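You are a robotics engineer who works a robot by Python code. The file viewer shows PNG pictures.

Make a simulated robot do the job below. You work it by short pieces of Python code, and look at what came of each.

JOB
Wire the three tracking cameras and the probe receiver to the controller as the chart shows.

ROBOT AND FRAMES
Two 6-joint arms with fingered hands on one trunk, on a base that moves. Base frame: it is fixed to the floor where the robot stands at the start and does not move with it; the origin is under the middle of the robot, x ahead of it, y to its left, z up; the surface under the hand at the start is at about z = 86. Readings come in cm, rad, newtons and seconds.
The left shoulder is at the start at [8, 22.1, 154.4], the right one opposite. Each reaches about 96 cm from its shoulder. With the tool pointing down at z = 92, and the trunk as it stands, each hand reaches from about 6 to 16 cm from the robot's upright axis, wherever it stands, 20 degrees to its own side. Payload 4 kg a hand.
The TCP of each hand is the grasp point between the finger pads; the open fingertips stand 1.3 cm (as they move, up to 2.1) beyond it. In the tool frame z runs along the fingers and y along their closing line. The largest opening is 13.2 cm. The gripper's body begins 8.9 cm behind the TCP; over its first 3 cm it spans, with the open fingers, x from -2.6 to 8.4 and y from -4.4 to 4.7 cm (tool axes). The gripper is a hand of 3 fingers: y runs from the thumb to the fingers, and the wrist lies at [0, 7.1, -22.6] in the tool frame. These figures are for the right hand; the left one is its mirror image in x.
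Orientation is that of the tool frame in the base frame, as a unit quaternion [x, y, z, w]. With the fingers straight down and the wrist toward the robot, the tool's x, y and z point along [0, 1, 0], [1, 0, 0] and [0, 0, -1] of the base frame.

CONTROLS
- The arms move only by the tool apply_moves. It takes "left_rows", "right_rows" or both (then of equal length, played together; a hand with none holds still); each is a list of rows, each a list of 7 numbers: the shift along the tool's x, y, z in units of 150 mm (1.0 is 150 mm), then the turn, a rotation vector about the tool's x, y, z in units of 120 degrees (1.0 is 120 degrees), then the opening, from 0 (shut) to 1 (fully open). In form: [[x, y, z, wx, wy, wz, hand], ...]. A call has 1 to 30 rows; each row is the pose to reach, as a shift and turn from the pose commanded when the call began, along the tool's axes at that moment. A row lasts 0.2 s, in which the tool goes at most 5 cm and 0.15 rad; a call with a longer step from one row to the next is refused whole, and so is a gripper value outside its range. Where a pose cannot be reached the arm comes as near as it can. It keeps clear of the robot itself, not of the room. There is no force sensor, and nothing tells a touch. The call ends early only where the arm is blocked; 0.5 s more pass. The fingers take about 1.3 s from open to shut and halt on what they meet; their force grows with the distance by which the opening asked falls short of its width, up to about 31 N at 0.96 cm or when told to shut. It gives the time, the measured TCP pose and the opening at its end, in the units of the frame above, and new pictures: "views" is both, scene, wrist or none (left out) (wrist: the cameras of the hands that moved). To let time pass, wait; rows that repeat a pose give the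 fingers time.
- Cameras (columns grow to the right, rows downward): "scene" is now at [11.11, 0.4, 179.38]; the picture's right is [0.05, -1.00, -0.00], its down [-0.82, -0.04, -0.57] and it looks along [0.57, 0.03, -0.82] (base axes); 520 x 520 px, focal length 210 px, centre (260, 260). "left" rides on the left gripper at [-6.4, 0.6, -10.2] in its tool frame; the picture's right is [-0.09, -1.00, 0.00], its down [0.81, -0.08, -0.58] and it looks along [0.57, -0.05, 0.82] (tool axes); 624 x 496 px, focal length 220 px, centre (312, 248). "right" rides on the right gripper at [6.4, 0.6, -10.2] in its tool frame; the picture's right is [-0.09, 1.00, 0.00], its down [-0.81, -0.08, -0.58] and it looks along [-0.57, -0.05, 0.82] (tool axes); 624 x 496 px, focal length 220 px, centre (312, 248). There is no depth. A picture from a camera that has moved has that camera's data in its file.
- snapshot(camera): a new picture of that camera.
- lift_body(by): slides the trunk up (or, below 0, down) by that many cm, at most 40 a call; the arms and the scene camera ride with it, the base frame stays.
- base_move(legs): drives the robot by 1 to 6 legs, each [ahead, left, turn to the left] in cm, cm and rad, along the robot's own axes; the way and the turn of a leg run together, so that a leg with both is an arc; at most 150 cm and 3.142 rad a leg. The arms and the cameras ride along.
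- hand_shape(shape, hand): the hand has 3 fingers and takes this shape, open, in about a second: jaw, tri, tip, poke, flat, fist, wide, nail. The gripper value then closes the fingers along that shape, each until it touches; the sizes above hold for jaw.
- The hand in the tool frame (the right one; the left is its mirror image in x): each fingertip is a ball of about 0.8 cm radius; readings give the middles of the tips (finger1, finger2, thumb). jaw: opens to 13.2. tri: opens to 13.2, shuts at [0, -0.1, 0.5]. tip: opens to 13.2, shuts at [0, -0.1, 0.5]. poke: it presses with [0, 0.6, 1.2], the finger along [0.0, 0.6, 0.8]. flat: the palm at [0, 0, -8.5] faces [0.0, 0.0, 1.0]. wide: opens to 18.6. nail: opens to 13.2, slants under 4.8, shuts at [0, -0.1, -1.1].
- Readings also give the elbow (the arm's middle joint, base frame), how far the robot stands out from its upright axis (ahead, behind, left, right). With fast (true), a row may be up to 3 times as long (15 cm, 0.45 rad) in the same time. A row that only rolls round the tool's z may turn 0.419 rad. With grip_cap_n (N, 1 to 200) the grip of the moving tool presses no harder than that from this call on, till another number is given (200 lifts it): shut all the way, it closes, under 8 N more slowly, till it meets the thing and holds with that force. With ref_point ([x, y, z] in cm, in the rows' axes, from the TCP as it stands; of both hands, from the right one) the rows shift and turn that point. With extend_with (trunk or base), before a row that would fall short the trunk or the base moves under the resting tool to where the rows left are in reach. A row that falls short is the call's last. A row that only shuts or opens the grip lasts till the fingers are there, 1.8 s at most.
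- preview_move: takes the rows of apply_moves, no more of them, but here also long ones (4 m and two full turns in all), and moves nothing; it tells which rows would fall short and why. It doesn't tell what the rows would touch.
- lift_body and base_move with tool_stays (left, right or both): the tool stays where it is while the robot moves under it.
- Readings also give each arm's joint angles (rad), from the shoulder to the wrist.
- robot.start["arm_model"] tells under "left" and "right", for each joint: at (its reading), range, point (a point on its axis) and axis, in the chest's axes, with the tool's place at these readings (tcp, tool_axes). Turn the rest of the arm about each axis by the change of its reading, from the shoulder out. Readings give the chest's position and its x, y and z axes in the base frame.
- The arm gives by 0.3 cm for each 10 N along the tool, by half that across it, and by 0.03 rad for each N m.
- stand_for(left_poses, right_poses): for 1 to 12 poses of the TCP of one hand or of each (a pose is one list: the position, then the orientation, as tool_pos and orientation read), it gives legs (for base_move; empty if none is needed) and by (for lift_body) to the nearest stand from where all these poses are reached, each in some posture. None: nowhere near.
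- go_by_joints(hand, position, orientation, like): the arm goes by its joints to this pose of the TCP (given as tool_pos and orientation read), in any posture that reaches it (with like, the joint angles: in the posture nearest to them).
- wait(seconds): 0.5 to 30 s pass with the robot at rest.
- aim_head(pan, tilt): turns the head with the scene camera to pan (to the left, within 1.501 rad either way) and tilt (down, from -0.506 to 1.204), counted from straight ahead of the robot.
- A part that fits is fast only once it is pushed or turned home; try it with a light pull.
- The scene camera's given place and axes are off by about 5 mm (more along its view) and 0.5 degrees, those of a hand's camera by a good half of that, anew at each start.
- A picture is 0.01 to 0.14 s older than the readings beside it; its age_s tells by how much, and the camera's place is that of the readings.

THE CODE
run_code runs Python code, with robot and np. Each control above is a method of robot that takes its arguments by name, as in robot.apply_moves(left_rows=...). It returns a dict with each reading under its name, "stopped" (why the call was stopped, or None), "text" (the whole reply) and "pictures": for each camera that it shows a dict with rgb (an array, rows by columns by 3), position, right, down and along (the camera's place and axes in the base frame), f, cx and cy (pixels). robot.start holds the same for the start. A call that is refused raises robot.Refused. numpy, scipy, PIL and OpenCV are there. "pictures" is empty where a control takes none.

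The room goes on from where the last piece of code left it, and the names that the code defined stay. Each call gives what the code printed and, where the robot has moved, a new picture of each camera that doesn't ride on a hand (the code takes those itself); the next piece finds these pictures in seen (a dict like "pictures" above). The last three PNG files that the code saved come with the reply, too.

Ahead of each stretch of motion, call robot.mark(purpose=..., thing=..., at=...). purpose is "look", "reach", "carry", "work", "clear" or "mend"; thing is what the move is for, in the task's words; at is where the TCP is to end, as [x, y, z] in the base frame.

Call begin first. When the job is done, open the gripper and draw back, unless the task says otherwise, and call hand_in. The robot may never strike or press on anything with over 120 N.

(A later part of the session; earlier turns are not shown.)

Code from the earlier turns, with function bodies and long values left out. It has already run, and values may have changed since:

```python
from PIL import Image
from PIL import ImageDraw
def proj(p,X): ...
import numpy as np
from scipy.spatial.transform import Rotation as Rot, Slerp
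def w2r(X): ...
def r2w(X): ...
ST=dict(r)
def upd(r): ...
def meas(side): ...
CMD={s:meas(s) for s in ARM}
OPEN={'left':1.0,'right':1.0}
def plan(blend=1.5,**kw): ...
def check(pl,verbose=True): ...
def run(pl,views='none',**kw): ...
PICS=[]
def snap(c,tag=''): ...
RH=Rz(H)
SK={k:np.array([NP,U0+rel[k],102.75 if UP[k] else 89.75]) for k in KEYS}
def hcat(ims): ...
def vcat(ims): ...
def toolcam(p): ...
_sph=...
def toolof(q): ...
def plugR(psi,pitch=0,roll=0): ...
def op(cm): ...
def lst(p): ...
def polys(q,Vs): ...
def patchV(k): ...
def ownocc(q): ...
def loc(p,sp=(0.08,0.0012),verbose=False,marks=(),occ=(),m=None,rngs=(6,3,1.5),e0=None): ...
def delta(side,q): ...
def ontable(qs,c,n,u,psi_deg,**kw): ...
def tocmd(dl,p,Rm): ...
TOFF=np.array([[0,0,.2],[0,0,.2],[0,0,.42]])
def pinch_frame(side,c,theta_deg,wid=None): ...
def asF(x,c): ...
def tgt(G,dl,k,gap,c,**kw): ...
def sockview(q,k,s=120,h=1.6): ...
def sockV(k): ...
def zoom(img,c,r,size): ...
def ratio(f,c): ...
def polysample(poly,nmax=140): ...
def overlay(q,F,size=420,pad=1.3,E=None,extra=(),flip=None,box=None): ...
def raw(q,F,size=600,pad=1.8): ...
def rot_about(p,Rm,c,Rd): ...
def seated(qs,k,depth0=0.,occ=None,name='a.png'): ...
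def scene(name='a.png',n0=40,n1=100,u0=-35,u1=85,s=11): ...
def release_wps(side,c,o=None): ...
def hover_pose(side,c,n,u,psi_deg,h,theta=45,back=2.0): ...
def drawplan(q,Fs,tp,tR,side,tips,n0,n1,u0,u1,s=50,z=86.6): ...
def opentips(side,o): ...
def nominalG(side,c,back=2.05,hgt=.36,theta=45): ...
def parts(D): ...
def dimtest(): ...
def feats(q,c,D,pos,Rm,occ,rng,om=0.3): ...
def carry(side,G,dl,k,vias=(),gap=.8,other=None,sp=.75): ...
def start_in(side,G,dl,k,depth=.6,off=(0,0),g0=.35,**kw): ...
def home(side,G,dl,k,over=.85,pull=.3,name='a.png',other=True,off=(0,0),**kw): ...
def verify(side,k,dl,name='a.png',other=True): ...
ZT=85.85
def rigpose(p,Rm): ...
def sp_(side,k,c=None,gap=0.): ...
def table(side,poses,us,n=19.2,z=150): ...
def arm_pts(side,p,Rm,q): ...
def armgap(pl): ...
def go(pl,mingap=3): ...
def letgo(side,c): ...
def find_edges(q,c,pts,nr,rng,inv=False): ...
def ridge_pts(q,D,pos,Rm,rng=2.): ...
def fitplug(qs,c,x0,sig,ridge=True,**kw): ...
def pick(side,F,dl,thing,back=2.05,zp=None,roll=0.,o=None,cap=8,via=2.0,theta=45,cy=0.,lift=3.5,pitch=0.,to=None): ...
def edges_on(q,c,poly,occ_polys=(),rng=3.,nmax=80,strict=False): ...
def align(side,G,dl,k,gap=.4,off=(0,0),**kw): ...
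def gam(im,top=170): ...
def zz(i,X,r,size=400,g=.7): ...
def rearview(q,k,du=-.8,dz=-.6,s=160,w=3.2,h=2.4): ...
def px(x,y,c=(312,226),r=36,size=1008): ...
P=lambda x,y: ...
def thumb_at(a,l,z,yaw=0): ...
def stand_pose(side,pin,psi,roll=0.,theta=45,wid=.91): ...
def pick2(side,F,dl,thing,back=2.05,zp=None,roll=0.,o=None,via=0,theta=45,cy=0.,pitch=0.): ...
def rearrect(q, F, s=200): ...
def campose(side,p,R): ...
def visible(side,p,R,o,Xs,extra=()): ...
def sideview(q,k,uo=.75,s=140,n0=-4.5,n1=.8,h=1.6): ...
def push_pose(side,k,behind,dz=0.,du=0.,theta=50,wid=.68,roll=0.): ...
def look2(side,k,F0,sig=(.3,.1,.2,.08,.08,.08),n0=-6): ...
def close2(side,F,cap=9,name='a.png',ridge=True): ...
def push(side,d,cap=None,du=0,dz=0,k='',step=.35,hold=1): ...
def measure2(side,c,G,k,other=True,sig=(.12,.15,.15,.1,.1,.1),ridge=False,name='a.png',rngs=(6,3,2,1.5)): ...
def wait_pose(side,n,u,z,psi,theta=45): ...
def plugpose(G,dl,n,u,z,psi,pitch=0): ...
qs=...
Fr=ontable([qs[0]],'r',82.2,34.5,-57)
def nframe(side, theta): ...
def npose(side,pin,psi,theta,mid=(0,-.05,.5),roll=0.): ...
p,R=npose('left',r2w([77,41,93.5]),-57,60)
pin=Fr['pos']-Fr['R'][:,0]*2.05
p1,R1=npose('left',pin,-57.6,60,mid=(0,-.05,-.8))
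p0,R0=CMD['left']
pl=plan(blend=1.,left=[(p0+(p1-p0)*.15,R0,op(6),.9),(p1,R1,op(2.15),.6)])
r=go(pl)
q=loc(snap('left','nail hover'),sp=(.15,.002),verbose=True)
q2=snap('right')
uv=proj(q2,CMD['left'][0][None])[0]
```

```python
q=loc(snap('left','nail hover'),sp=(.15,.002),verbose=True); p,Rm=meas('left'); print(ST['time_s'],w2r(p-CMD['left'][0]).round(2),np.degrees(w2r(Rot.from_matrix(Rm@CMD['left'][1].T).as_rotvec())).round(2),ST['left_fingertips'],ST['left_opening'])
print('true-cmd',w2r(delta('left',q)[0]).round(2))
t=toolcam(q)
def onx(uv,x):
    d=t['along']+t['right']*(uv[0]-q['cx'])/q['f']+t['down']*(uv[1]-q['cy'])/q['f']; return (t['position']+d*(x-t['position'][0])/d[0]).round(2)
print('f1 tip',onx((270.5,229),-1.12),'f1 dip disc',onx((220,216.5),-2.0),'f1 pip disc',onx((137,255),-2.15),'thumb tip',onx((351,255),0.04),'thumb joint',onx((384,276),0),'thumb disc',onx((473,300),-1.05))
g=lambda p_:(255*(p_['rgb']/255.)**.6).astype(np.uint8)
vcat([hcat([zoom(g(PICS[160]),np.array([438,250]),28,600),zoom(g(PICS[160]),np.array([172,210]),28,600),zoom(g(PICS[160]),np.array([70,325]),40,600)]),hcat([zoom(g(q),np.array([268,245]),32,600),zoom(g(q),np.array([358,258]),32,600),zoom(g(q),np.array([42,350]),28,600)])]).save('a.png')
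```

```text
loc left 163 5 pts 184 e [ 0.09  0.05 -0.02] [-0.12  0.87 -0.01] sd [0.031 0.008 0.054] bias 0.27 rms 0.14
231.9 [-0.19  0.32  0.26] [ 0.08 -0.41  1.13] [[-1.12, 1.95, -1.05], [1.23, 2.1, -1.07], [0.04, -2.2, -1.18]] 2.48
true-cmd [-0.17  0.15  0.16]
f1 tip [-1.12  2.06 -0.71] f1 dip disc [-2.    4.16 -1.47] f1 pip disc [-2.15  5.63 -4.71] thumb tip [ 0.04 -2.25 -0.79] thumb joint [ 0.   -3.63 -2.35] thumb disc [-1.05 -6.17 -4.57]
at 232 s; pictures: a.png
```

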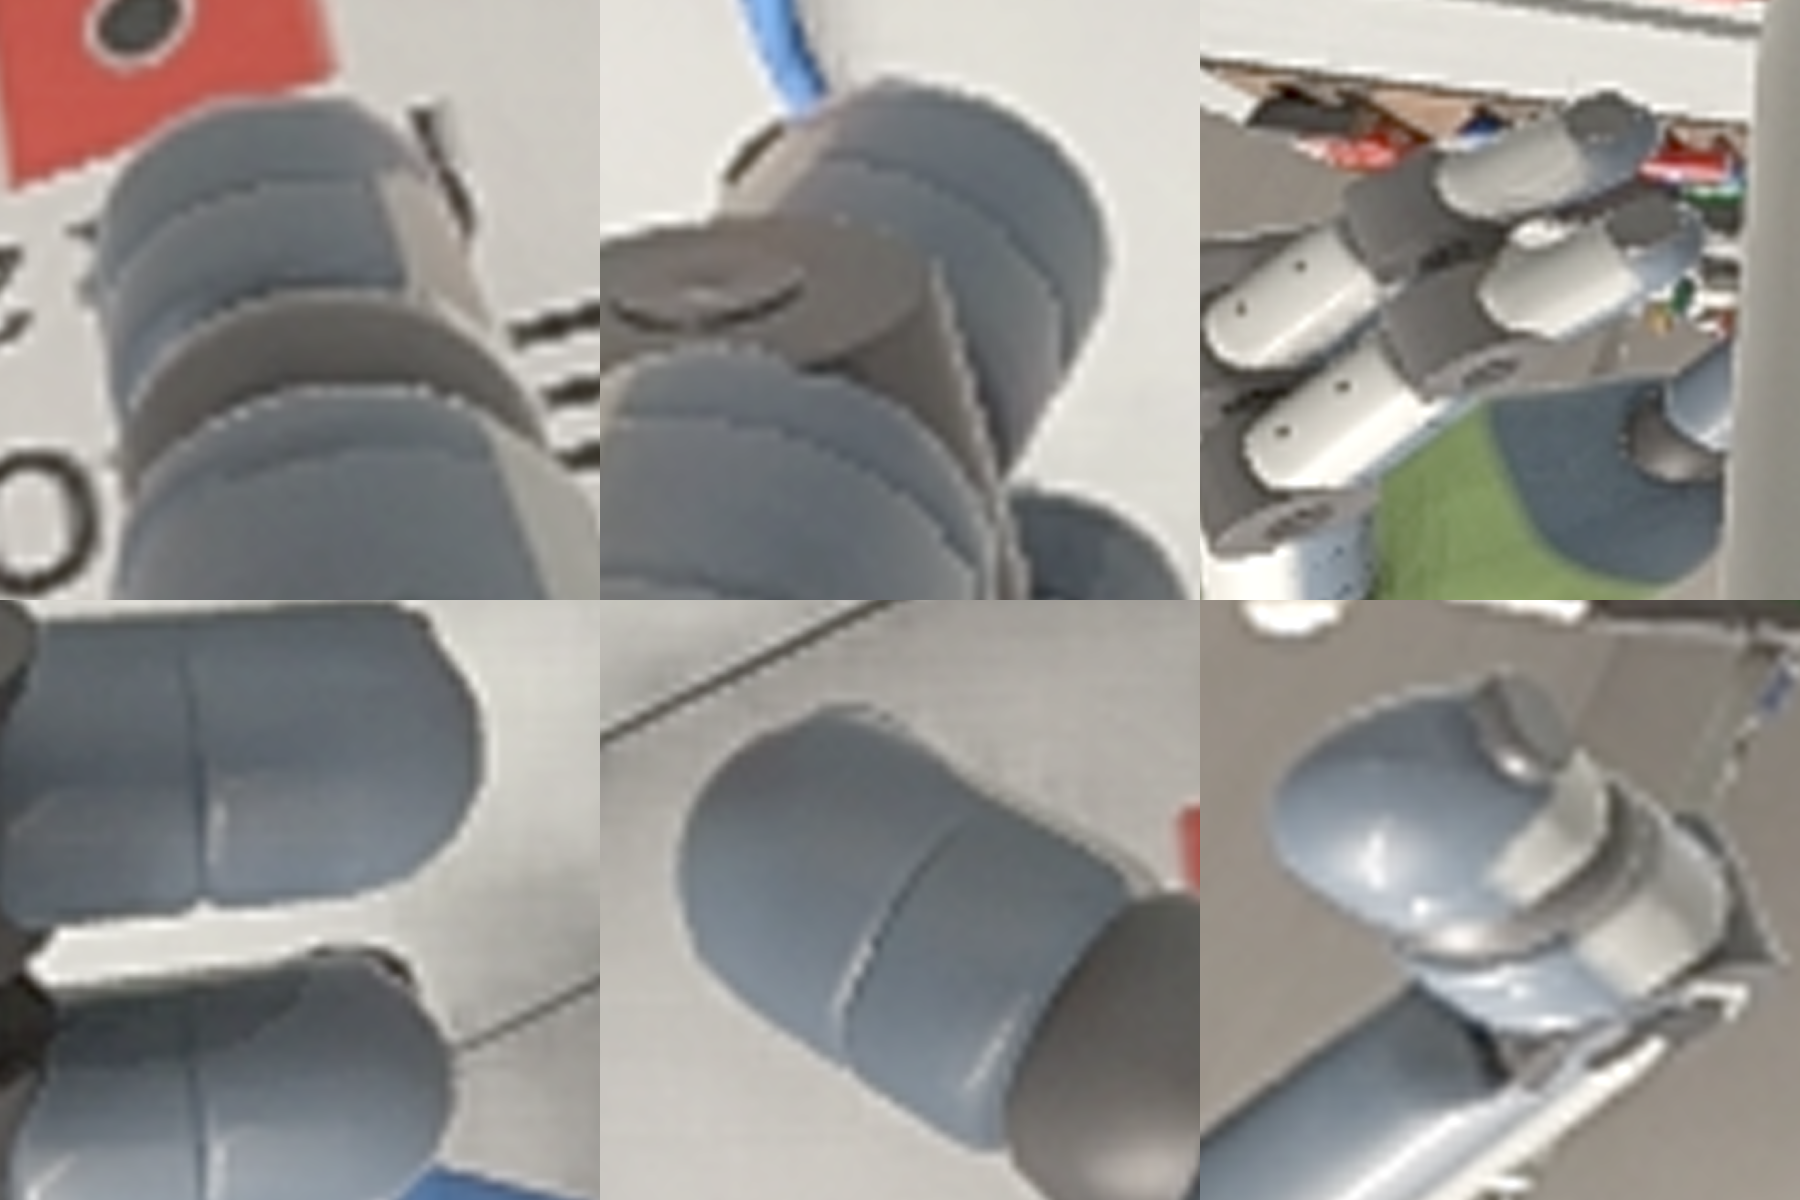

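```python
def fingers_w(side,tp,tR,tips):
    out=[]; tips=np.array(tips); nail=tips[2][2]<-.4
    for i,t in enumerate(tips+(TOFFN if nail else TOFF)):
        if nail: j1=t+([0,2.05,-.8] if i<2 else [0,-1.7,-1.4]); j2=t+([0,3.6,-4.] if i<2 else [0,-3.9,-3.8])
        else: j1=t+([0,1.5,-1.7] if i<2 else [0,-1.3,-1.75]); j2=t+([0,2.5,-5.] if i<2 else [0,-2.9,-5.1])
        j3=np.array([t[0],2.9 if i<2 else -2.9,-8.8])
        for a,b,ra,rb in ((t,j1,.86 if i<2 else .9,.95),(j1,j2,.97,1.1),(j2,j3,1.1,1.1)): out.append(np.vstack([a+ra*_sph,b+rb*_sph])@tR.T+tp)
    return out
TOFFN=np.array([[0,.05,.3],[0,.05,.3],[0,0,.4]])
def midof(side): return np.array([.6 if side=='right' else -.6,0,-.77 if ST[side+'_shape']=='nail' else .77])
def pinch_pose(side,c,pos,Rm,theta,back,hgt,cy=0.0):
    M,dy=pinch_frame(side,c,theta); tR=Rm@M.T
    return pos+Rm@np.array([-back,0,hgt])-tR@(midof(side)+[0,cy,0]),tR
def wait_pose(side,n,u,z,psi,theta=45):
    M,dy=pinch_frame(side,'r',theta); tR=plugR(np.radians(psi))@M.T; return r2w([n,u,z])-tR@midof(side),tR
def push_pose(side,k,behind,dz=0.,du=0.,theta=50,wid=.68,roll=0.):
    M,dy=pinch_frame(side,'g',theta,wid=wid); tR=plugR(0,0,np.radians(roll))@M.T; return r2w(SK[k]+[-behind,du,dz])-tR@midof(side),tR
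def nominalG(side,c,back=2.05,hgt=.36,theta=45):
    M,dy=pinch_frame(side,c,theta); return midof(side)+M@np.array([back,0,-hgt]),M
def tipsof(q):
    t=np.array(q['st'][q['cam']+'_fingertips']); return t+(TOFFN if t[2][2]<-.4 else TOFF)
def tipsrel(q,F):
    tp,tR=toolof(q); return (tipsof(q)@tR.T+tp-F['pos'])@F['R']
def gdesc(G,side,c,th=45):
    M,dy=pinch_frame(side,c,th); y,p,r=Rot.from_matrix(M.T@G[1]).as_euler('ZYX',degrees=True)
    return 'front face from pinch',(M.T@(G[0]-midof(side))).round(2),'yaw,pitch,roll',np.round([y,-p,r],1)
def opentips(side,o):
    sx=1 if side=='right' else -1; y=(o+1.65)/2; dz=-1.58 if ST[side+'_shape']=='nail' else 0
    return [[sx*1.2,y,.53+dz],[-sx*1.2,y,.53+dz],[0,-y-.04,.4+dz]]
def clear(side,poses):
    V=[w2r(np.vstack(fingers_w(side,p,R,opentips(side,o*13.2))).T).T if False else np.vstack(fingers_w(side,p,R,opentips(side,o*13.2)))@RH for p,R,o in poses]
    return 'max n',[round(float(v[:,0].max()),1) for v in V],'min z',[round(float(v[:,2].min()-ZT),2) for v in V]
im=gam(Image.fromarray(q['rgb']).resize((1248,992)),210) if False else Image.fromarray(q['rgb']).resize((1248,992)); d=ImageDraw.Draw(im)
for o_ in polys(q,ownocc(q)): h=[tuple((v+.5)*2) for v in o_]; d.line(h+h[:1],fill=(255,0,255))
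im.save('a.png')
p1,R1=hover_pose('left','r',*Fr['x'][:2],np.degrees(Fr['x'][3]),1.6,theta=47)
pl=plan(blend=.8,left=[(p1,R1,op(1.6),.6)])
print(clear('left',[(*CMD['left'],OPEN['left'])]+pl['left'])); print(check(pl),w2r(r2w([1,2,3])),np.array(r2w([1,2,3]))@RH)
```

```text
('max n', [86.7, 86.6, 86.3, 86.1, 85.8, 85.5, 85.2, 84.9, 84.7], 'min z', [2.53, 2.44, 2.31, 2.19, 2.07, 1.95, 1.75, 1.51, 1.36])
left rows 8 min margin [1.67 1.29 1.2  2.61 1.28 0.98] max step 0.07 end q [-0.16  0.14  0.    1.31 -0.21 -0.73 -1.55]
True [1. 2. 3.] [1. 2. 3.]
at 232 s; pictures: a.png
```

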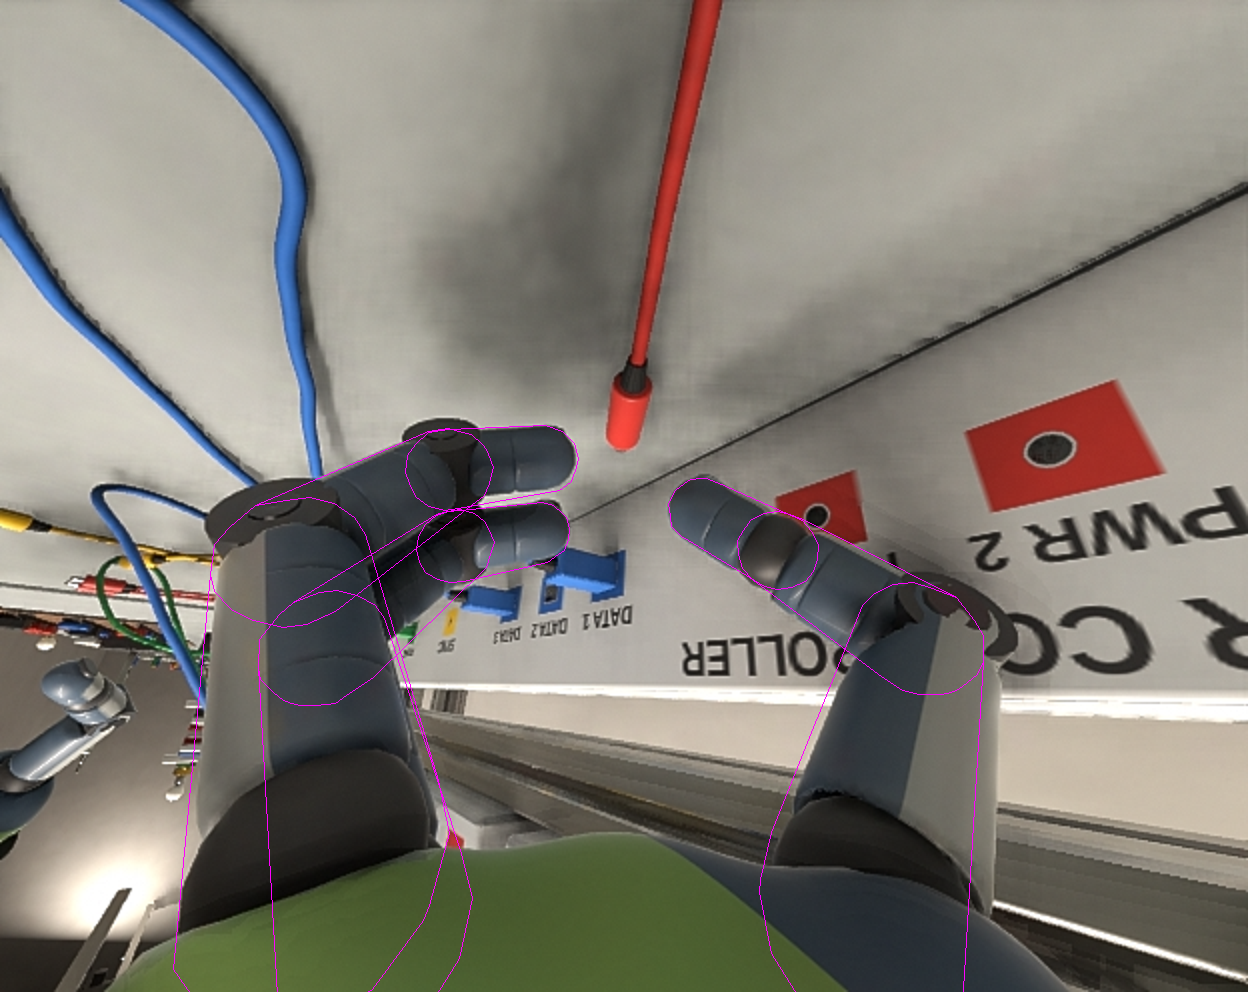

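```python
robot.mark(purpose='mend',thing='fallen red power plug',at=lst(p1))
run(pl); q=loc(snap('left','nail hover'),sp=(.15,.002),verbose=True); dlL=delta('left',q); print('true-cmd',w2r(dlL[0]).round(2),ST['left_fingertips'])
Fr=ontable([q],'r',*Fr['x'][:2],np.degrees(Fr['x'][3])); print(tipsrel(q,Fr).round(2).tolist())
Image.fromarray(q['rgb']).resize((1248,992)).save('a.png')
```

```text
left t 234.0 rig [82.57 34.61 88.14] err [ 0.07 -0.04  0.03] rot [ 0.21  0.13 -0.2 ] open 1.68
loc left 164 4 pts 98 e [ 0.18  0.1  -0.05] [-0.13 -0.01 -0.08] sd [0.015 0.005 0.014] bias 0.29 rms 0.16
true-cmd [ 0.11 -0.03 -0.06] [[-1.15, 1.72, -1.09], [1.23, 1.54, -1.15], [0.02, -1.78, -1.11]]
r mid [82.12 34.81 86.43] ypr [-57.5   0.3   0. ] sd [0.03 0.03 0.01] [0.2 0.2 0.1] n [142] rms 0.18 bias [-0.08  0.  ] bw 0.74
[[-1.61, -1.81, 1.97], [-0.3, -0.55, 3.52], [-2.07, 1.87, 1.56]]
at 234 s; pictures: scene, a.png
```

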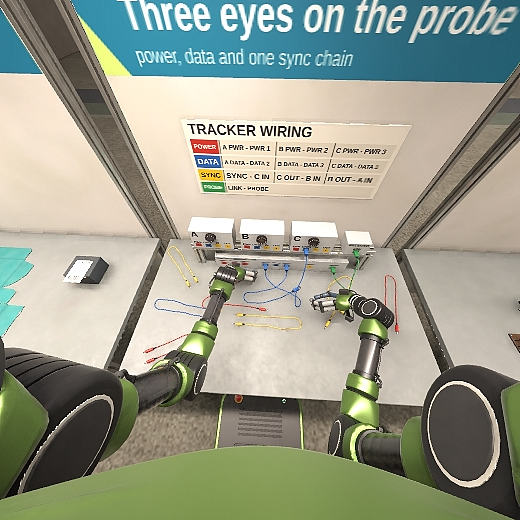

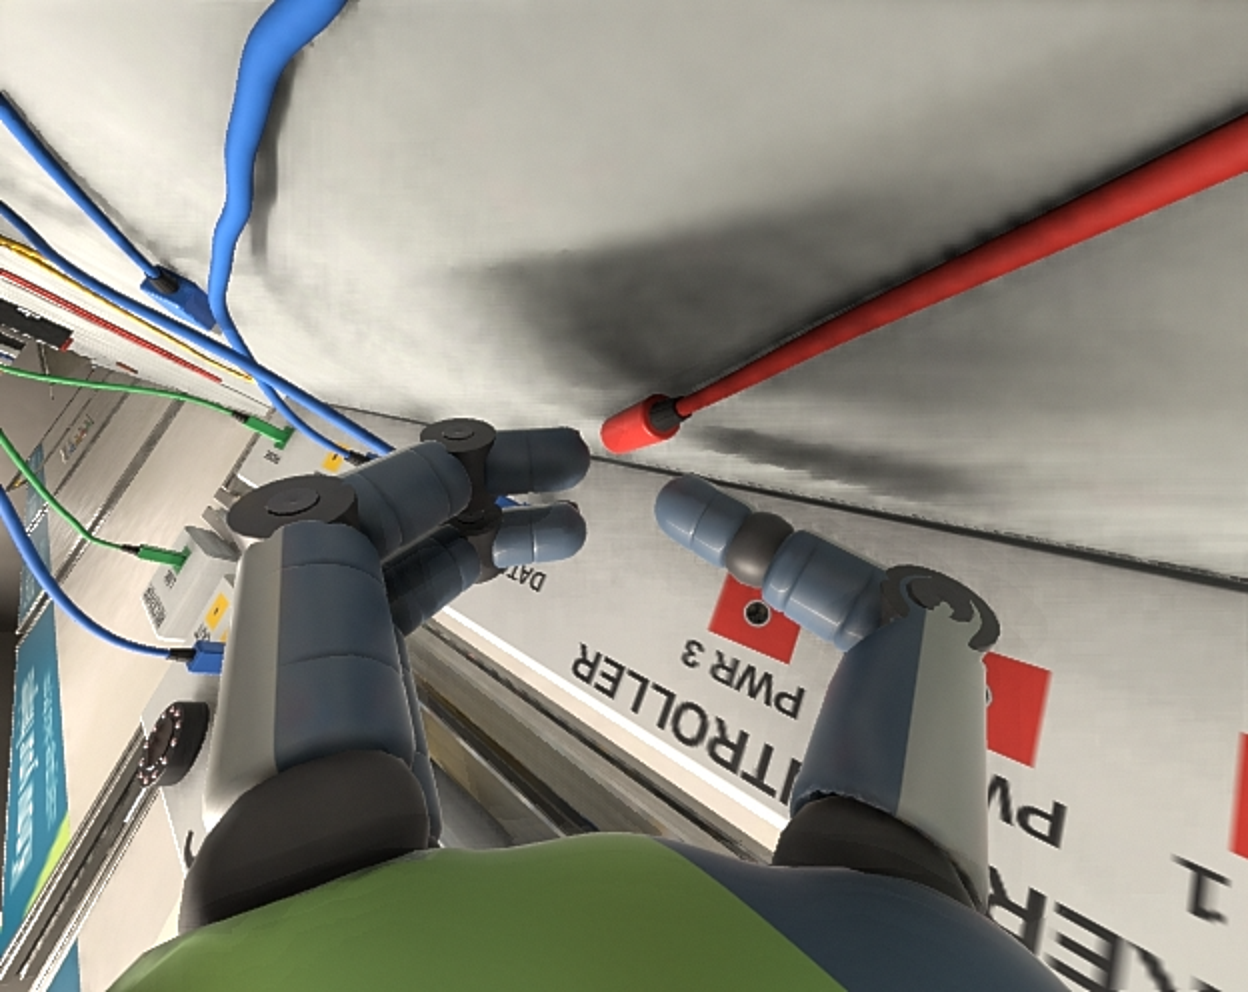

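```python
def down2(side,F,dl,thing,back=2.05,zp=ZT+.95,roll=0.,o=1.05,theta=47,cy=0.,purpose='reach',via=0):
    c=F['c']; sx=1 if side=='right' else -1; pin=F['pos']-F['R'][:,0]*back; pin[2]=zp
    gp,gR=tocmd(dl,*pinch_pose(side,c,pin,plugR(F['x'][3],0,-sx*np.radians(roll)),theta,0,0,cy))
    robot.mark(purpose=purpose,thing=thing,at=lst(gp))
    pl=plan(blend=.8,**{side:([(gp+[0,0,via],gR,op(o+.35),.6)] if via else [])+[(gp,gR,op(o),.18)]})
    if not check(pl,False): return None
    run(pl); q=loc(snap(side,'pre'),sp=(.15,.002),verbose=True); print('tips',ST[side+'_fingertips'],'rel plug',tipsrel(q,F).round(2).tolist(),'true-cmd',w2r(delta(side,q)[0]).round(2)); return q
q=down2('left',Fr,dlL,'fallen red power plug',back=1.9,purpose='mend')
F1=ontable([q],'r',*Fr['x'][:2],np.degrees(Fr['x'][3]))
hcat([raw(q,F1,700,pad=2.4),overlay(q,F1,700,pad=2.4,E=F1['E'][0])]).save('a.png')
```

```text
left t 235.2 rig [82.5  34.71 86.68] err [ 0.02  0.04 -0.05] rot [ 0.26 -0.08 -0.12] open 1.1
loc left 165 5 pts 154 e [ 0.05  0.15 -0.07] [ 0.06  0.   -0.02] sd [0.013 0.007 0.017] bias 0.12 rms 0.14
tips [[-1.16, 1.32, -1.1], [1.16, 1.38, -1.13], [0.02, -1.4, -1.18]] rel plug [[-1.85, -1.47, 0.48], [-0.48, -0.43, 2.04], [-2.11, 1.53, 0.36]] true-cmd [ 0.07  0.05 -0.04]
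r mid [82.05 34.86 86.42] ypr [-57.5  -0.1   0. ] sd [0.04 0.04 0.01] [0.4 0.2 0.1] n [104] rms 0.11 bias [0.01 0.  ] bw 0.74
at 235 s; pictures: scene, a.png
```

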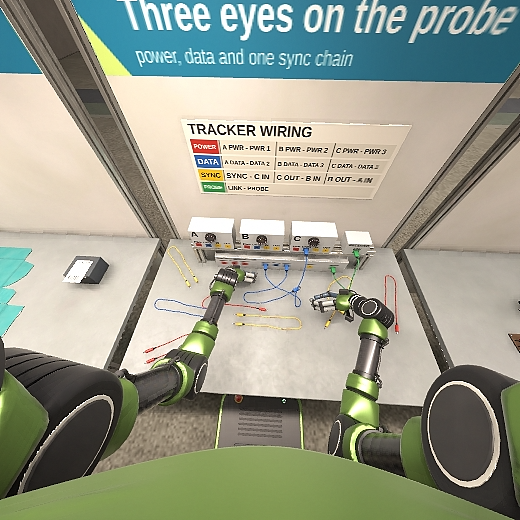

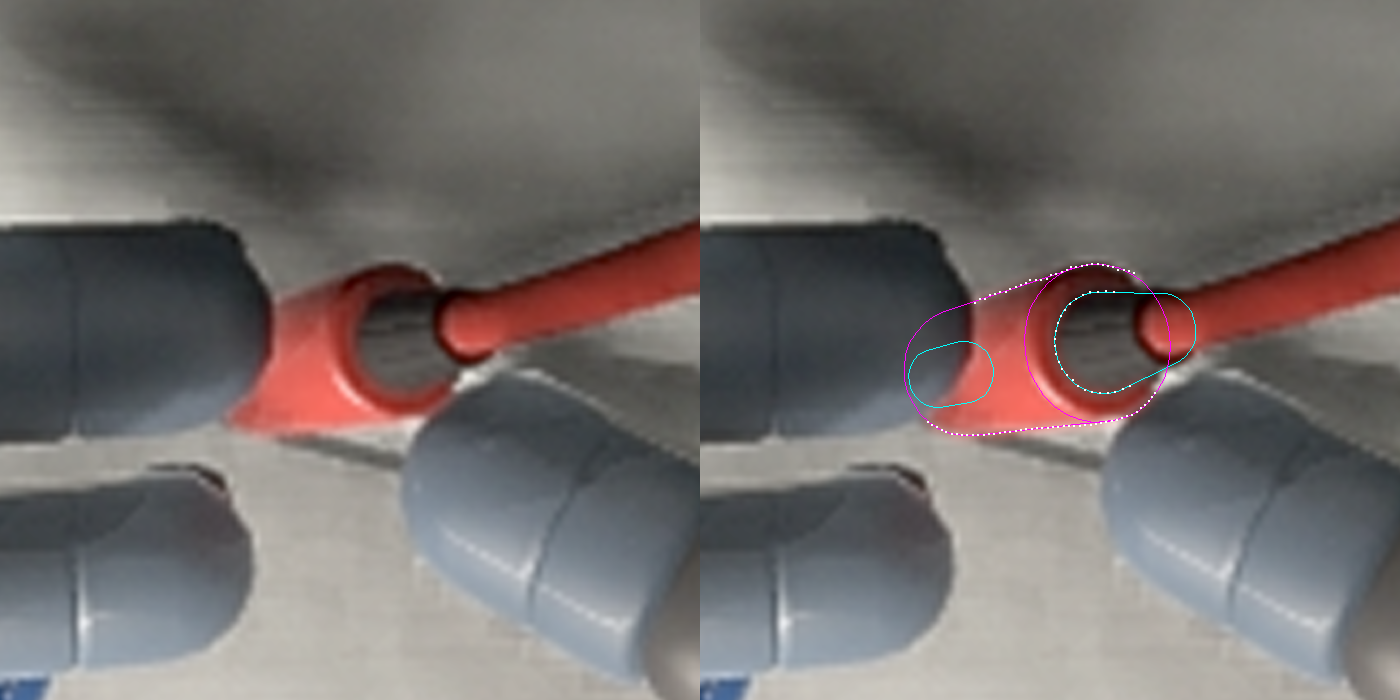

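```python
p0,R0=CMD['left']; run({'left':[(p0+[0,0,-.2],R0,OPEN['left'])]})
q=loc(snap('left','pre'),sp=(.15,.002),verbose=True); print('tips',ST['left_fingertips'],'rel plug',tipsrel(q,F1).round(2).tolist(),'true-cmd',w2r(delta('left',q)[0]).round(2))
F1=ontable([q],'r',*Fr['x'][:2],np.degrees(Fr['x'][3]))
hcat([raw(q,F1,700,pad=2.4),overlay(q,F1,700,pad=2.4,E=F1['E'][0])]).save('a.png')
```

```text
left t 235.8 rig [82.51 34.76 86.57] err [0.02 0.09 0.04] rot [ 0.28 -0.21 -0.18] open 1.06
loc left 166 6 pts 167 e [-0.07  0.01  0.01] [-0.01 -0.07  0.03] sd [0.011 0.01  0.022] bias 0.2 rms 0.24
tips [[-1.16, 1.32, -1.1], [1.16, 1.38, -1.13], [0.02, -1.4, -1.18]] rel plug [[-1.81, -1.48, 0.38], [-0.45, -0.43, 1.94], [-2.08, 1.52, 0.26]] true-cmd [0.02 0.06 0.05]
r mid [81.95 34.89 86.42] ypr [-57.7  -0.    0. ] sd [0.05 0.04 0.01] [0.5 0.2 0.1] n [97] rms 0.18 bias [-0.02  0.  ] bw 0.74
at 236 s; pictures: scene, a.png
```

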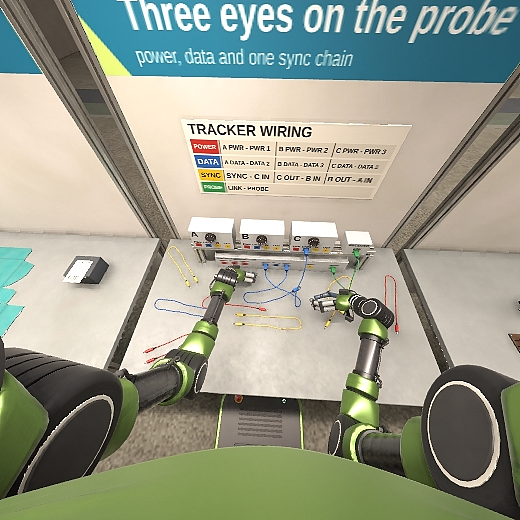

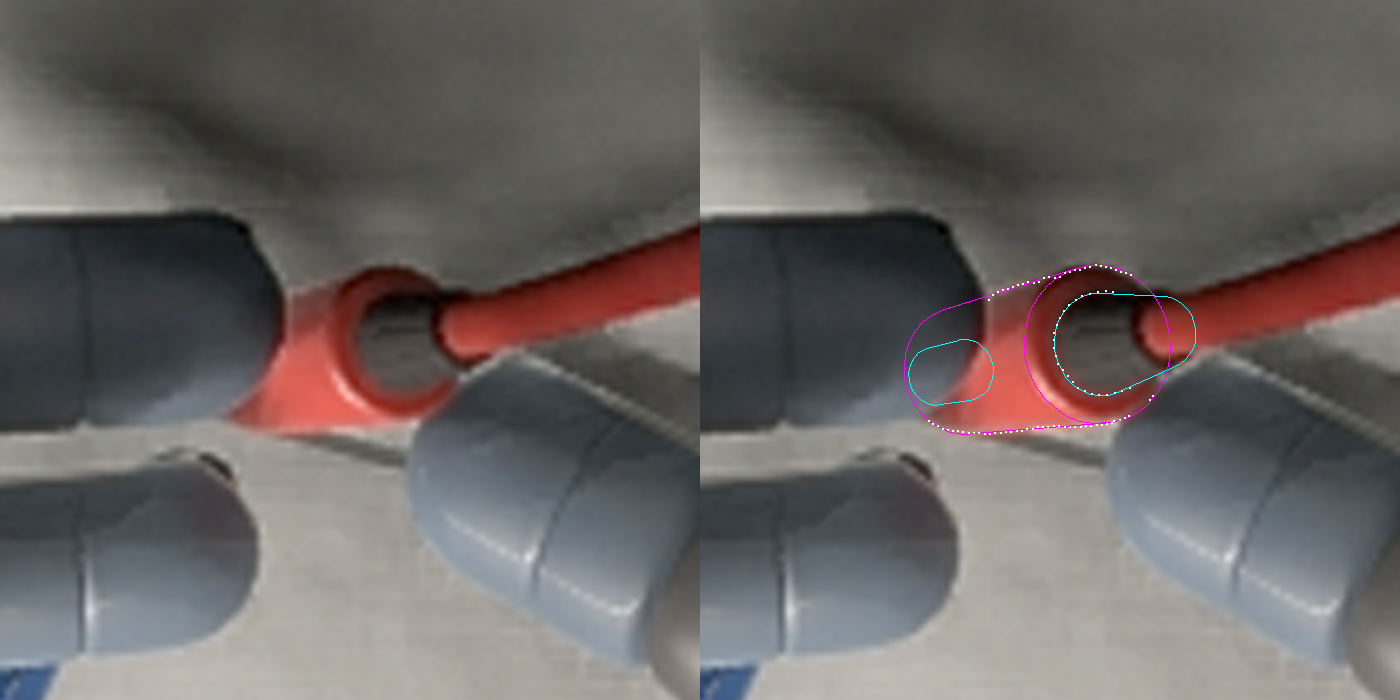

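```python
p0,R0=CMD['left']; run({'left':[(p0+[0,0,-.18],R0,OPEN['left'])]})
q=loc(snap('left','pre'),sp=(.15,.002),verbose=True); print('tips',ST['left_fingertips'],'true-cmd',w2r(delta('left',q)[0]).round(2))
F1=ontable([q],'r',*Fr['x'][:2],np.degrees(Fr['x'][3])); print('rel plug',tipsrel(q,F1).round(2).tolist())
hcat([raw(q,F1,700,pad=2.4),overlay(q,F1,700,pad=2.4,E=F1['E'][0])]).save('a.png')
```

```text
left t 236.6 rig [82.55 34.77 86.52] err [0.06 0.1  0.17] rot [ 0.29 -0.11 -0.21] open 1.07
loc left 167 5 pts 155 e [ 0.07  0.08 -0.06] [-0.13  0.01  0.01] sd [0.013 0.008 0.02 ] bias 0.13 rms 0.13
tips [[-1.16, 1.32, -1.1], [1.16, 1.38, -1.13], [0.02, -1.4, -1.18]] true-cmd [0.13 0.06 0.17]
r mid [82.02 34.9  86.42] ypr [-57.2  -0.1   0. ] sd [0.05 0.04 0.01] [0.5 0.2 0.1] n [96] rms 0.19 bias [-0.  0.] bw 0.74
rel plug [[-1.72, -1.37, 0.32], [-0.35, -0.34, 1.89], [-1.96, 1.62, 0.2]]
at 237 s; pictures: scene, a.png
```

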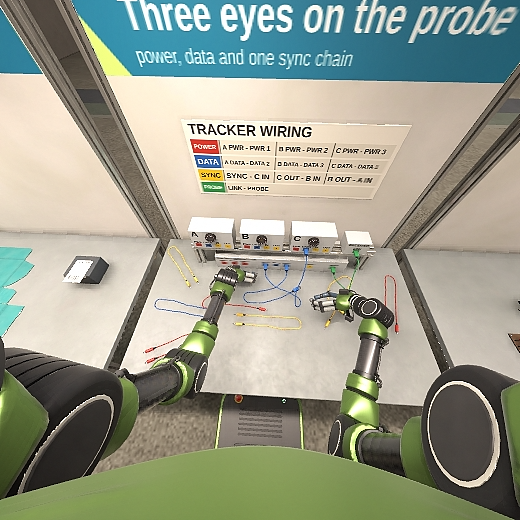

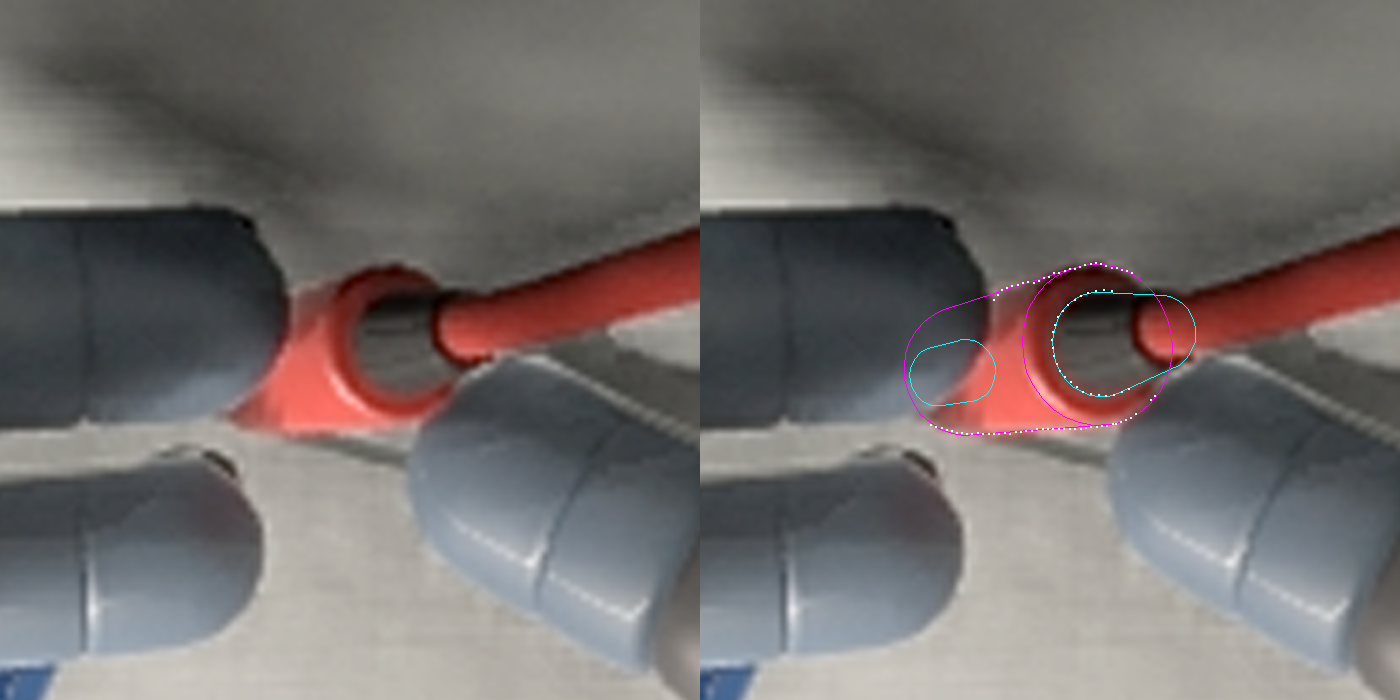

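```python
Fc,GL,qc=close2('left',F1,cap=5,ridge=False); print(ST['left_opening'],w2r(delta('left',qc)[0]).round(2))
hcat([raw(qc,Fc,700,pad=2.4),overlay(qc,Fc,700,pad=2.4,E=Fc['E'][0])]).save('a.png')
```

```text
left t 237.5 rig [82.46 34.68 86.58] err [-0.03  0.01  0.23] rot [ 0.19 -0.09 -0.25] open 0.36
r mid [81.99 34.83 86.45] ypr [-49.3   0.1  -0. ] sd [0.06 0.05 0.02] [0.4 0.3 0.1] n [72] rms 0.2 bias [-0.11  0.  ] bw 0.73
[[-1.16, 1.32, -1.1], [1.23, 0.61, -1.24], [0.0, -0.95, -1.22]] tips rel plug [[-1.89, -1.28, 0.28], [-0.6, 0.3, 1.71], [-1.67, 1.3, 0.31]]
front face from pinch [ 1.81  0.06 -0.25] yaw,pitch,roll [ 8.  -1.9  0.2]
0.36 [0.14 0.01 0.16]
at 238 s; pictures: scene, a.png
```

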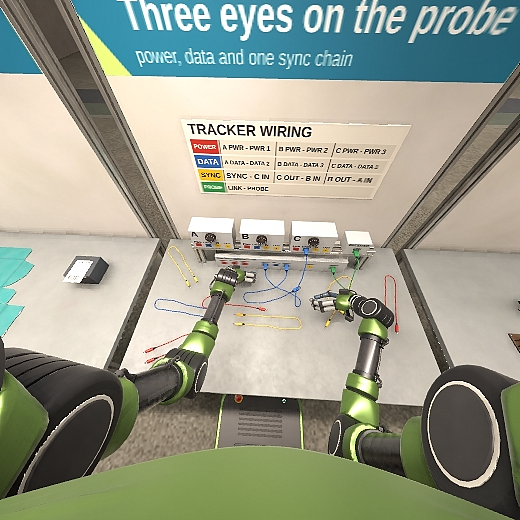

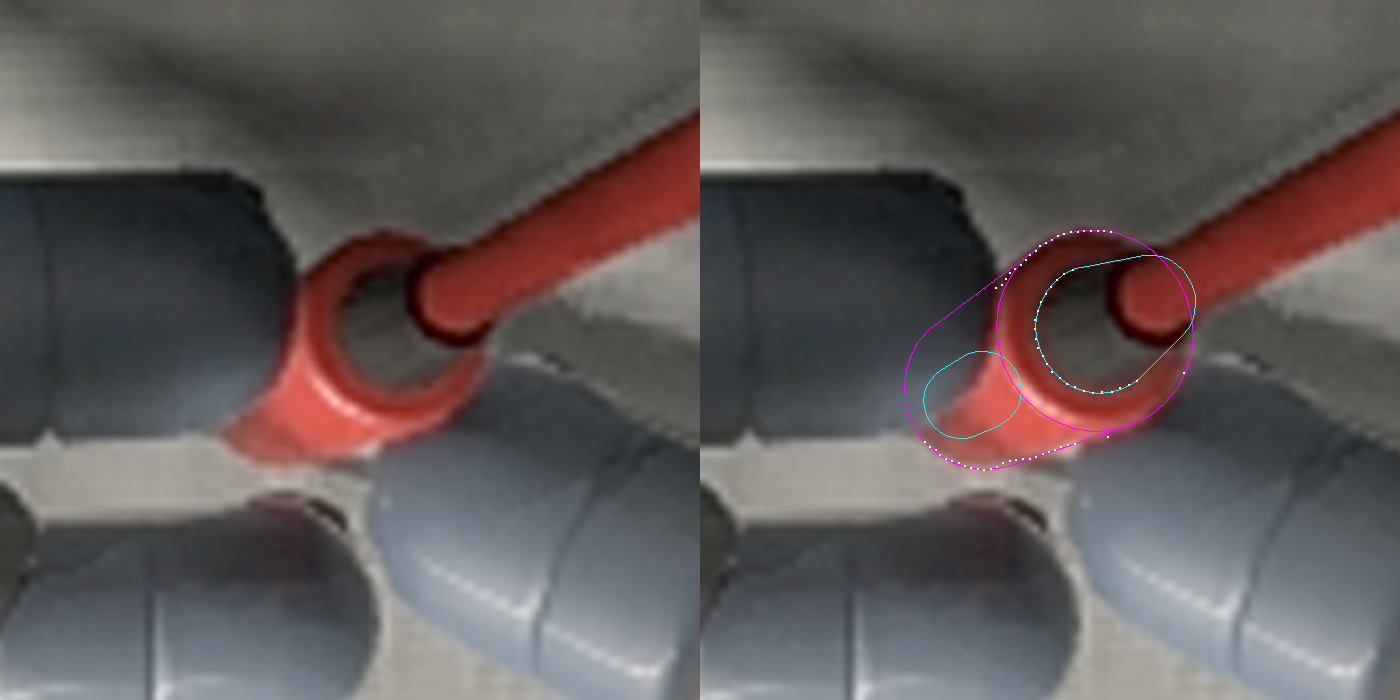

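```python
p0,R0=CMD['left']; robot.mark(purpose='carry',thing='red power plug to PWR 2',at=lst(p0+[0,0,3.6]))
run({'left':[(p0+[0,0,h],R0,0.) for h in (.3,.8,1.5,2.3,3.1,3.6)]})
F,GL2,dlL,qs=measure2('left','r',GL,None,other=False); print(ST['left_opening'])
hcat([raw(qs[0],F,700,pad=2.4),overlay(qs[0],F,700,pad=2.4,E=F['E'][0])]).save('a.png')
```

```text
left t 239.3 rig [82.44 34.79 89.97] err [-0.04  0.12  0.02] rot [ 0.19 -0.09 -0.25] open 0.15
loc left 169 7 pts 140 e [ 0.06 -0.04 -0.05] [0.   0.03 0.08] sd [0.014 0.008 0.011] bias 0.17 rms 0.14
r mid [81.8  34.99 89.82] ypr [-50.3   1.9  -0. ] sd [0.08 0.07 0.03] [0.4 0.4 0. ] n [68] rms 0.11 bias [-0.15  0.  ] bw 0.73
front face from pinch [ 1.81  0.04 -0.27] yaw,pitch,roll [7.  0.1 0.1] tips rel [[-1.79, -1.13, 0.24], [-0.52, 0.16, 1.71], [-1.67, 1.18, 0.41]]
true-cmd [-0.06  0.17  0.  ] [ 0.28 -0.12 -0.12] tips [[-1.13, 1.15, -0.97], [1.15, 0.74, -1.18], [-0.03, -0.84, -1.22]]
0.15
at 239 s; pictures: scene, a.png
```

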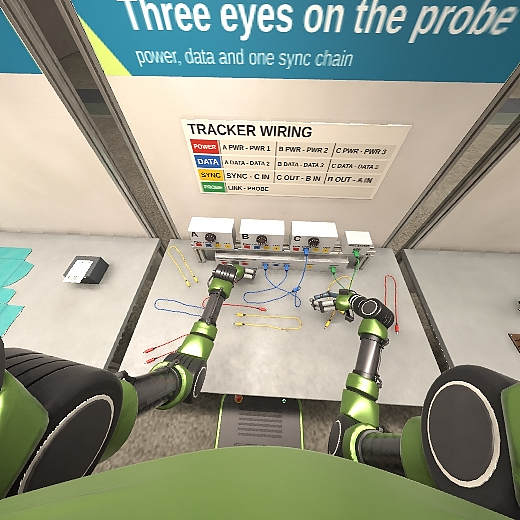

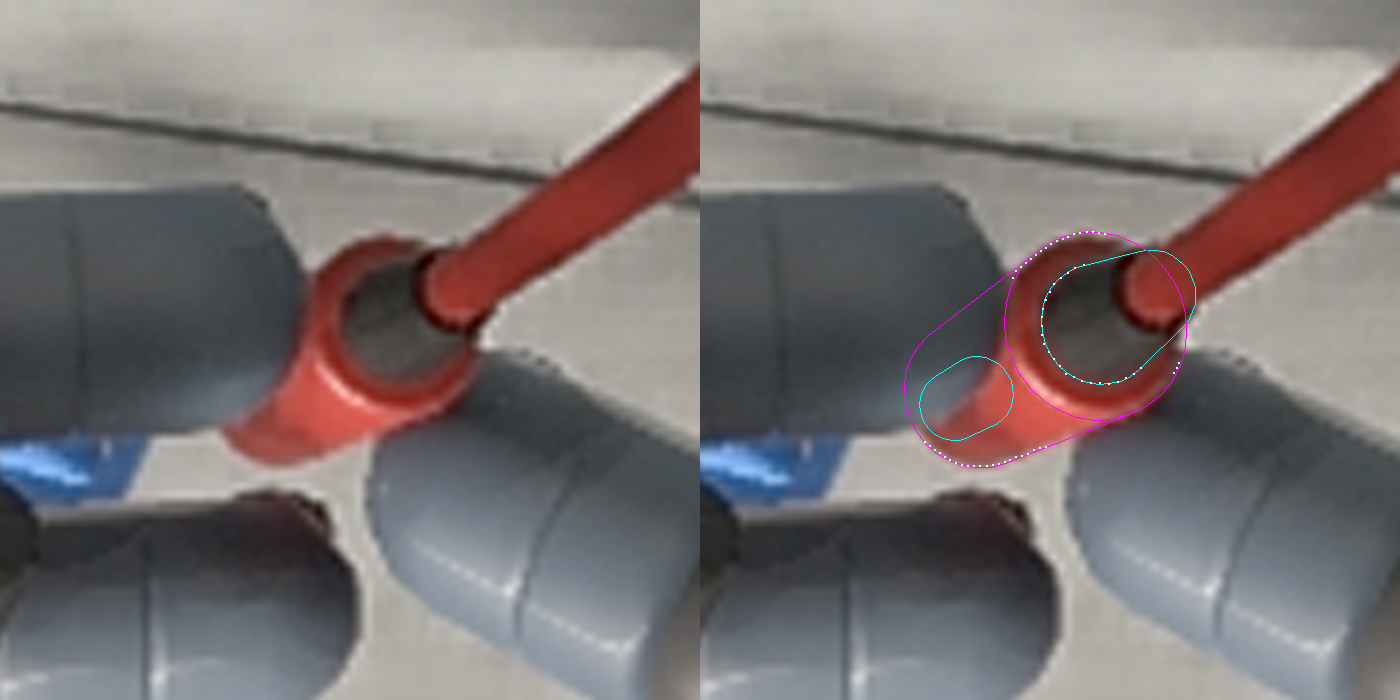

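```python
k='PWR 2'
w=[(*plugpose(GL2,dlL,82.0,38.5,89.9,-25),0.,.45),(*tgt(GL2,dlL,k,2.4,'r'),0.,.45),(*tgt(GL2,dlL,k,.9,'r'),0.,.25)]
pl=plan(blend=1.5,left=w); print(clear('left',pl['left'][::2]))
robot.mark(purpose='carry',thing='red power plug to PWR 2',at=lst(w[-1][0]))
r=go(pl)
if r: F,GL3,dlL,qs=measure2('left','r',GL2,k)
```

```text
('max n', [84.1, 83.2, 82.9, 82.7, 82.7, 83.0, 83.2, 83.5, 84.8], 'min z', [3.25, 3.28, 3.3, 3.33, 3.33, 3.29, 3.25, 3.21, 3.2])
left rows 18 min margin [1.6  1.22 1.09 2.16 0.69 1.49] max step 0.08 end q [-0.26  0.17  0.    1.35 -0.71 -1.31 -0.55]
arm gap 24.5
left t 243.3 rig [83.76 43.39 90.02] err [-0.01 -0.05  0.16] rot [-0.11  0.1   0.13] open 0.14
loc left 170 4 pts 137 e [ 0.13  0.09 -0.03] [-0.01  0.06 -0.02] sd [0.014 0.013 0.017] bias 0.27 rms 0.14
loc right 171 9 pts 232 e [0.03 0.09 0.07] [0.   0.03 0.02] sd [0.022 0.025 0.037] bias -0.11 rms 0.2
r mid [83.31 43.05 89.69] ypr [ 0.3  0.9 -0.3] sd [0.09 0.04 0.03] [1.5 0.4 0. ] n [53, 3] rms 0.25 bias [-0.18  0.11] bw 0.74
tip-socket [-0.77 -0.17 -0.02] ypr [ 0.3  0.9 -0.3]
front face from pinch [ 1.9   0.07 -0.29] yaw,pitch,roll [7.  1.2 0.1] tips rel [[-1.87, -1.16, 0.3], [-0.58, 0.13, 1.74], [-1.65, 1.21, 0.37]]
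true-cmd [-0.02 -0.03 -0.01] [-0.03  0.13  0.07] tips [[-1.13, 1.15, -0.97], [1.15, 0.74, -1.18], [0.0, -0.89, -1.08]]
at 243 s; pictures: scene, a.png
```

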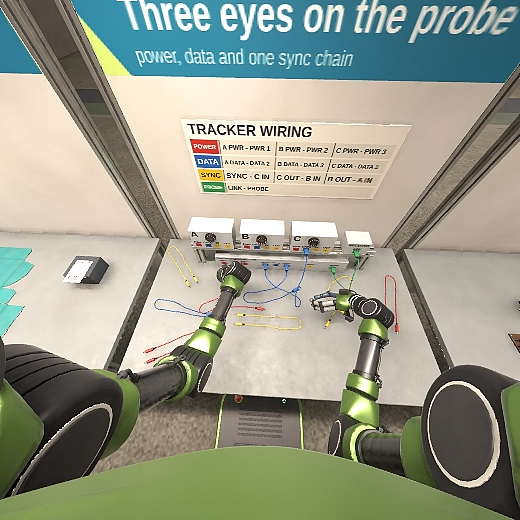

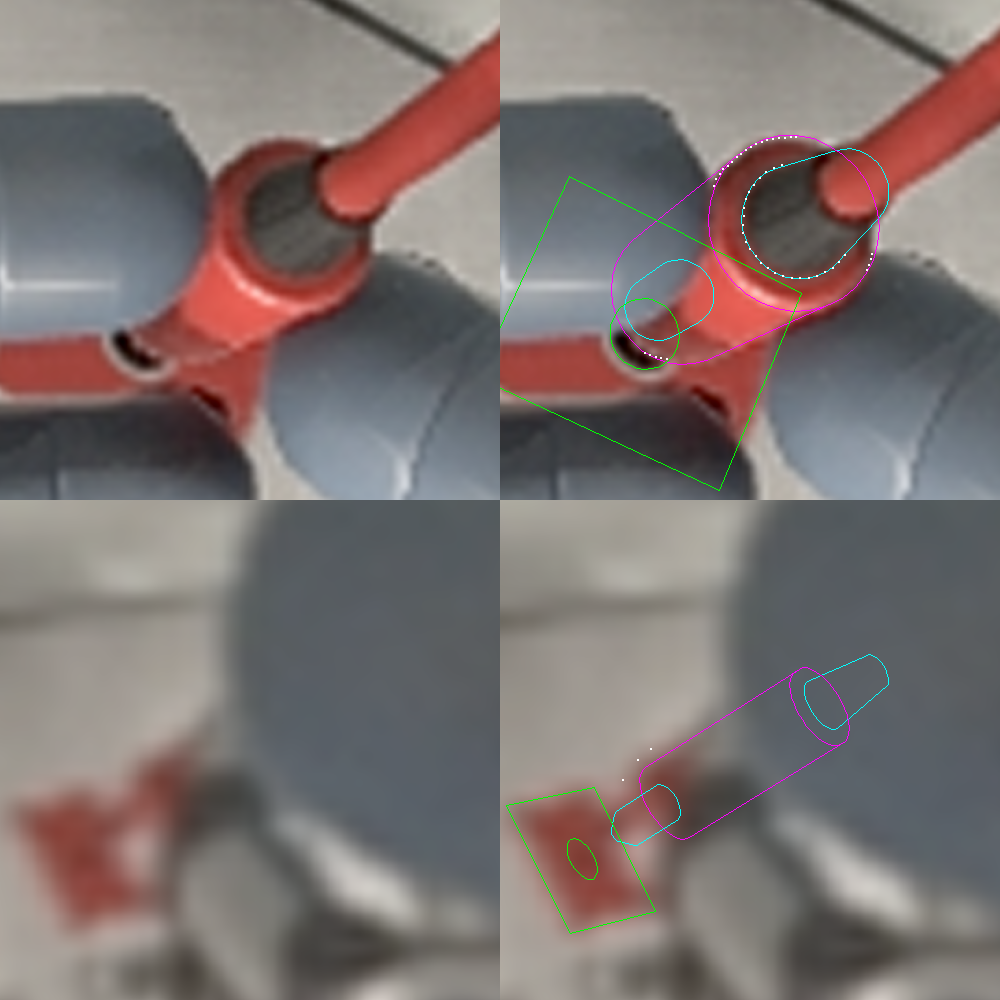

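```python
def avgG(A,B,w=.5): return A[0]*(1-w)+B[0]*w,Slerp([0,1],Rot.from_matrix([A[1],B[1]]))(w).as_matrix()
GL=avgG(GL2,GL3)
start_in('left',GL,dlL,k,depth=.4)
F,G4,d4,qs=measure2('left','r',GL,k,other=False); print('lag',w2r(d4[0]-dlL[0]).round(2))
hcat([raw(qs[0],F,700,pad=2.),overlay(qs[0],F,700,pad=2.,E=F['E'][0],extra=[sockV(k),patchV(k)])]).save('a.png')
```

```text
left t 245.0 rig [84.94 43.69 89.82] err [-0.04  0.06 -0.07] rot [ 0.14 -0.31  0.33] open 0.0
loc left 172 3 pts 107 e [-0.11  0.08 -0.1 ] [ 0.04  0.12 -0.03] sd [0.016 0.013 0.021] bias 0.31 rms 0.19
r mid [84.53 43.25 89.86] ypr [-0.5  5.3  0.3] sd [0.12 0.13 0.1 ] [5.1 4.5 0. ] n [3] rms 0.15 bias [-0.08  0.  ] bw 0.72
tip-socket [0.44 0.01 0.33] ypr [-0.5  5.3  0.3]
front face from pinch [1.88 0.02 0.01] yaw,pitch,roll [6.4 5.7 0.1] tips rel [[-2.21, -0.77, 0.13], [-0.45, 0.4, 1.36], [-1.63, 0.91, 0.56]]
true-cmd [ 0.    0.02 -0.06] [ 0.24 -0.13  0.27] tips [[-1.26, 0.71, -1.22], [1.17, 0.5, -1.1], [0.07, -0.48, -1.35]]
lag [ 0.02  0.05 -0.05]
at 245 s; pictures: scene, a.png
```

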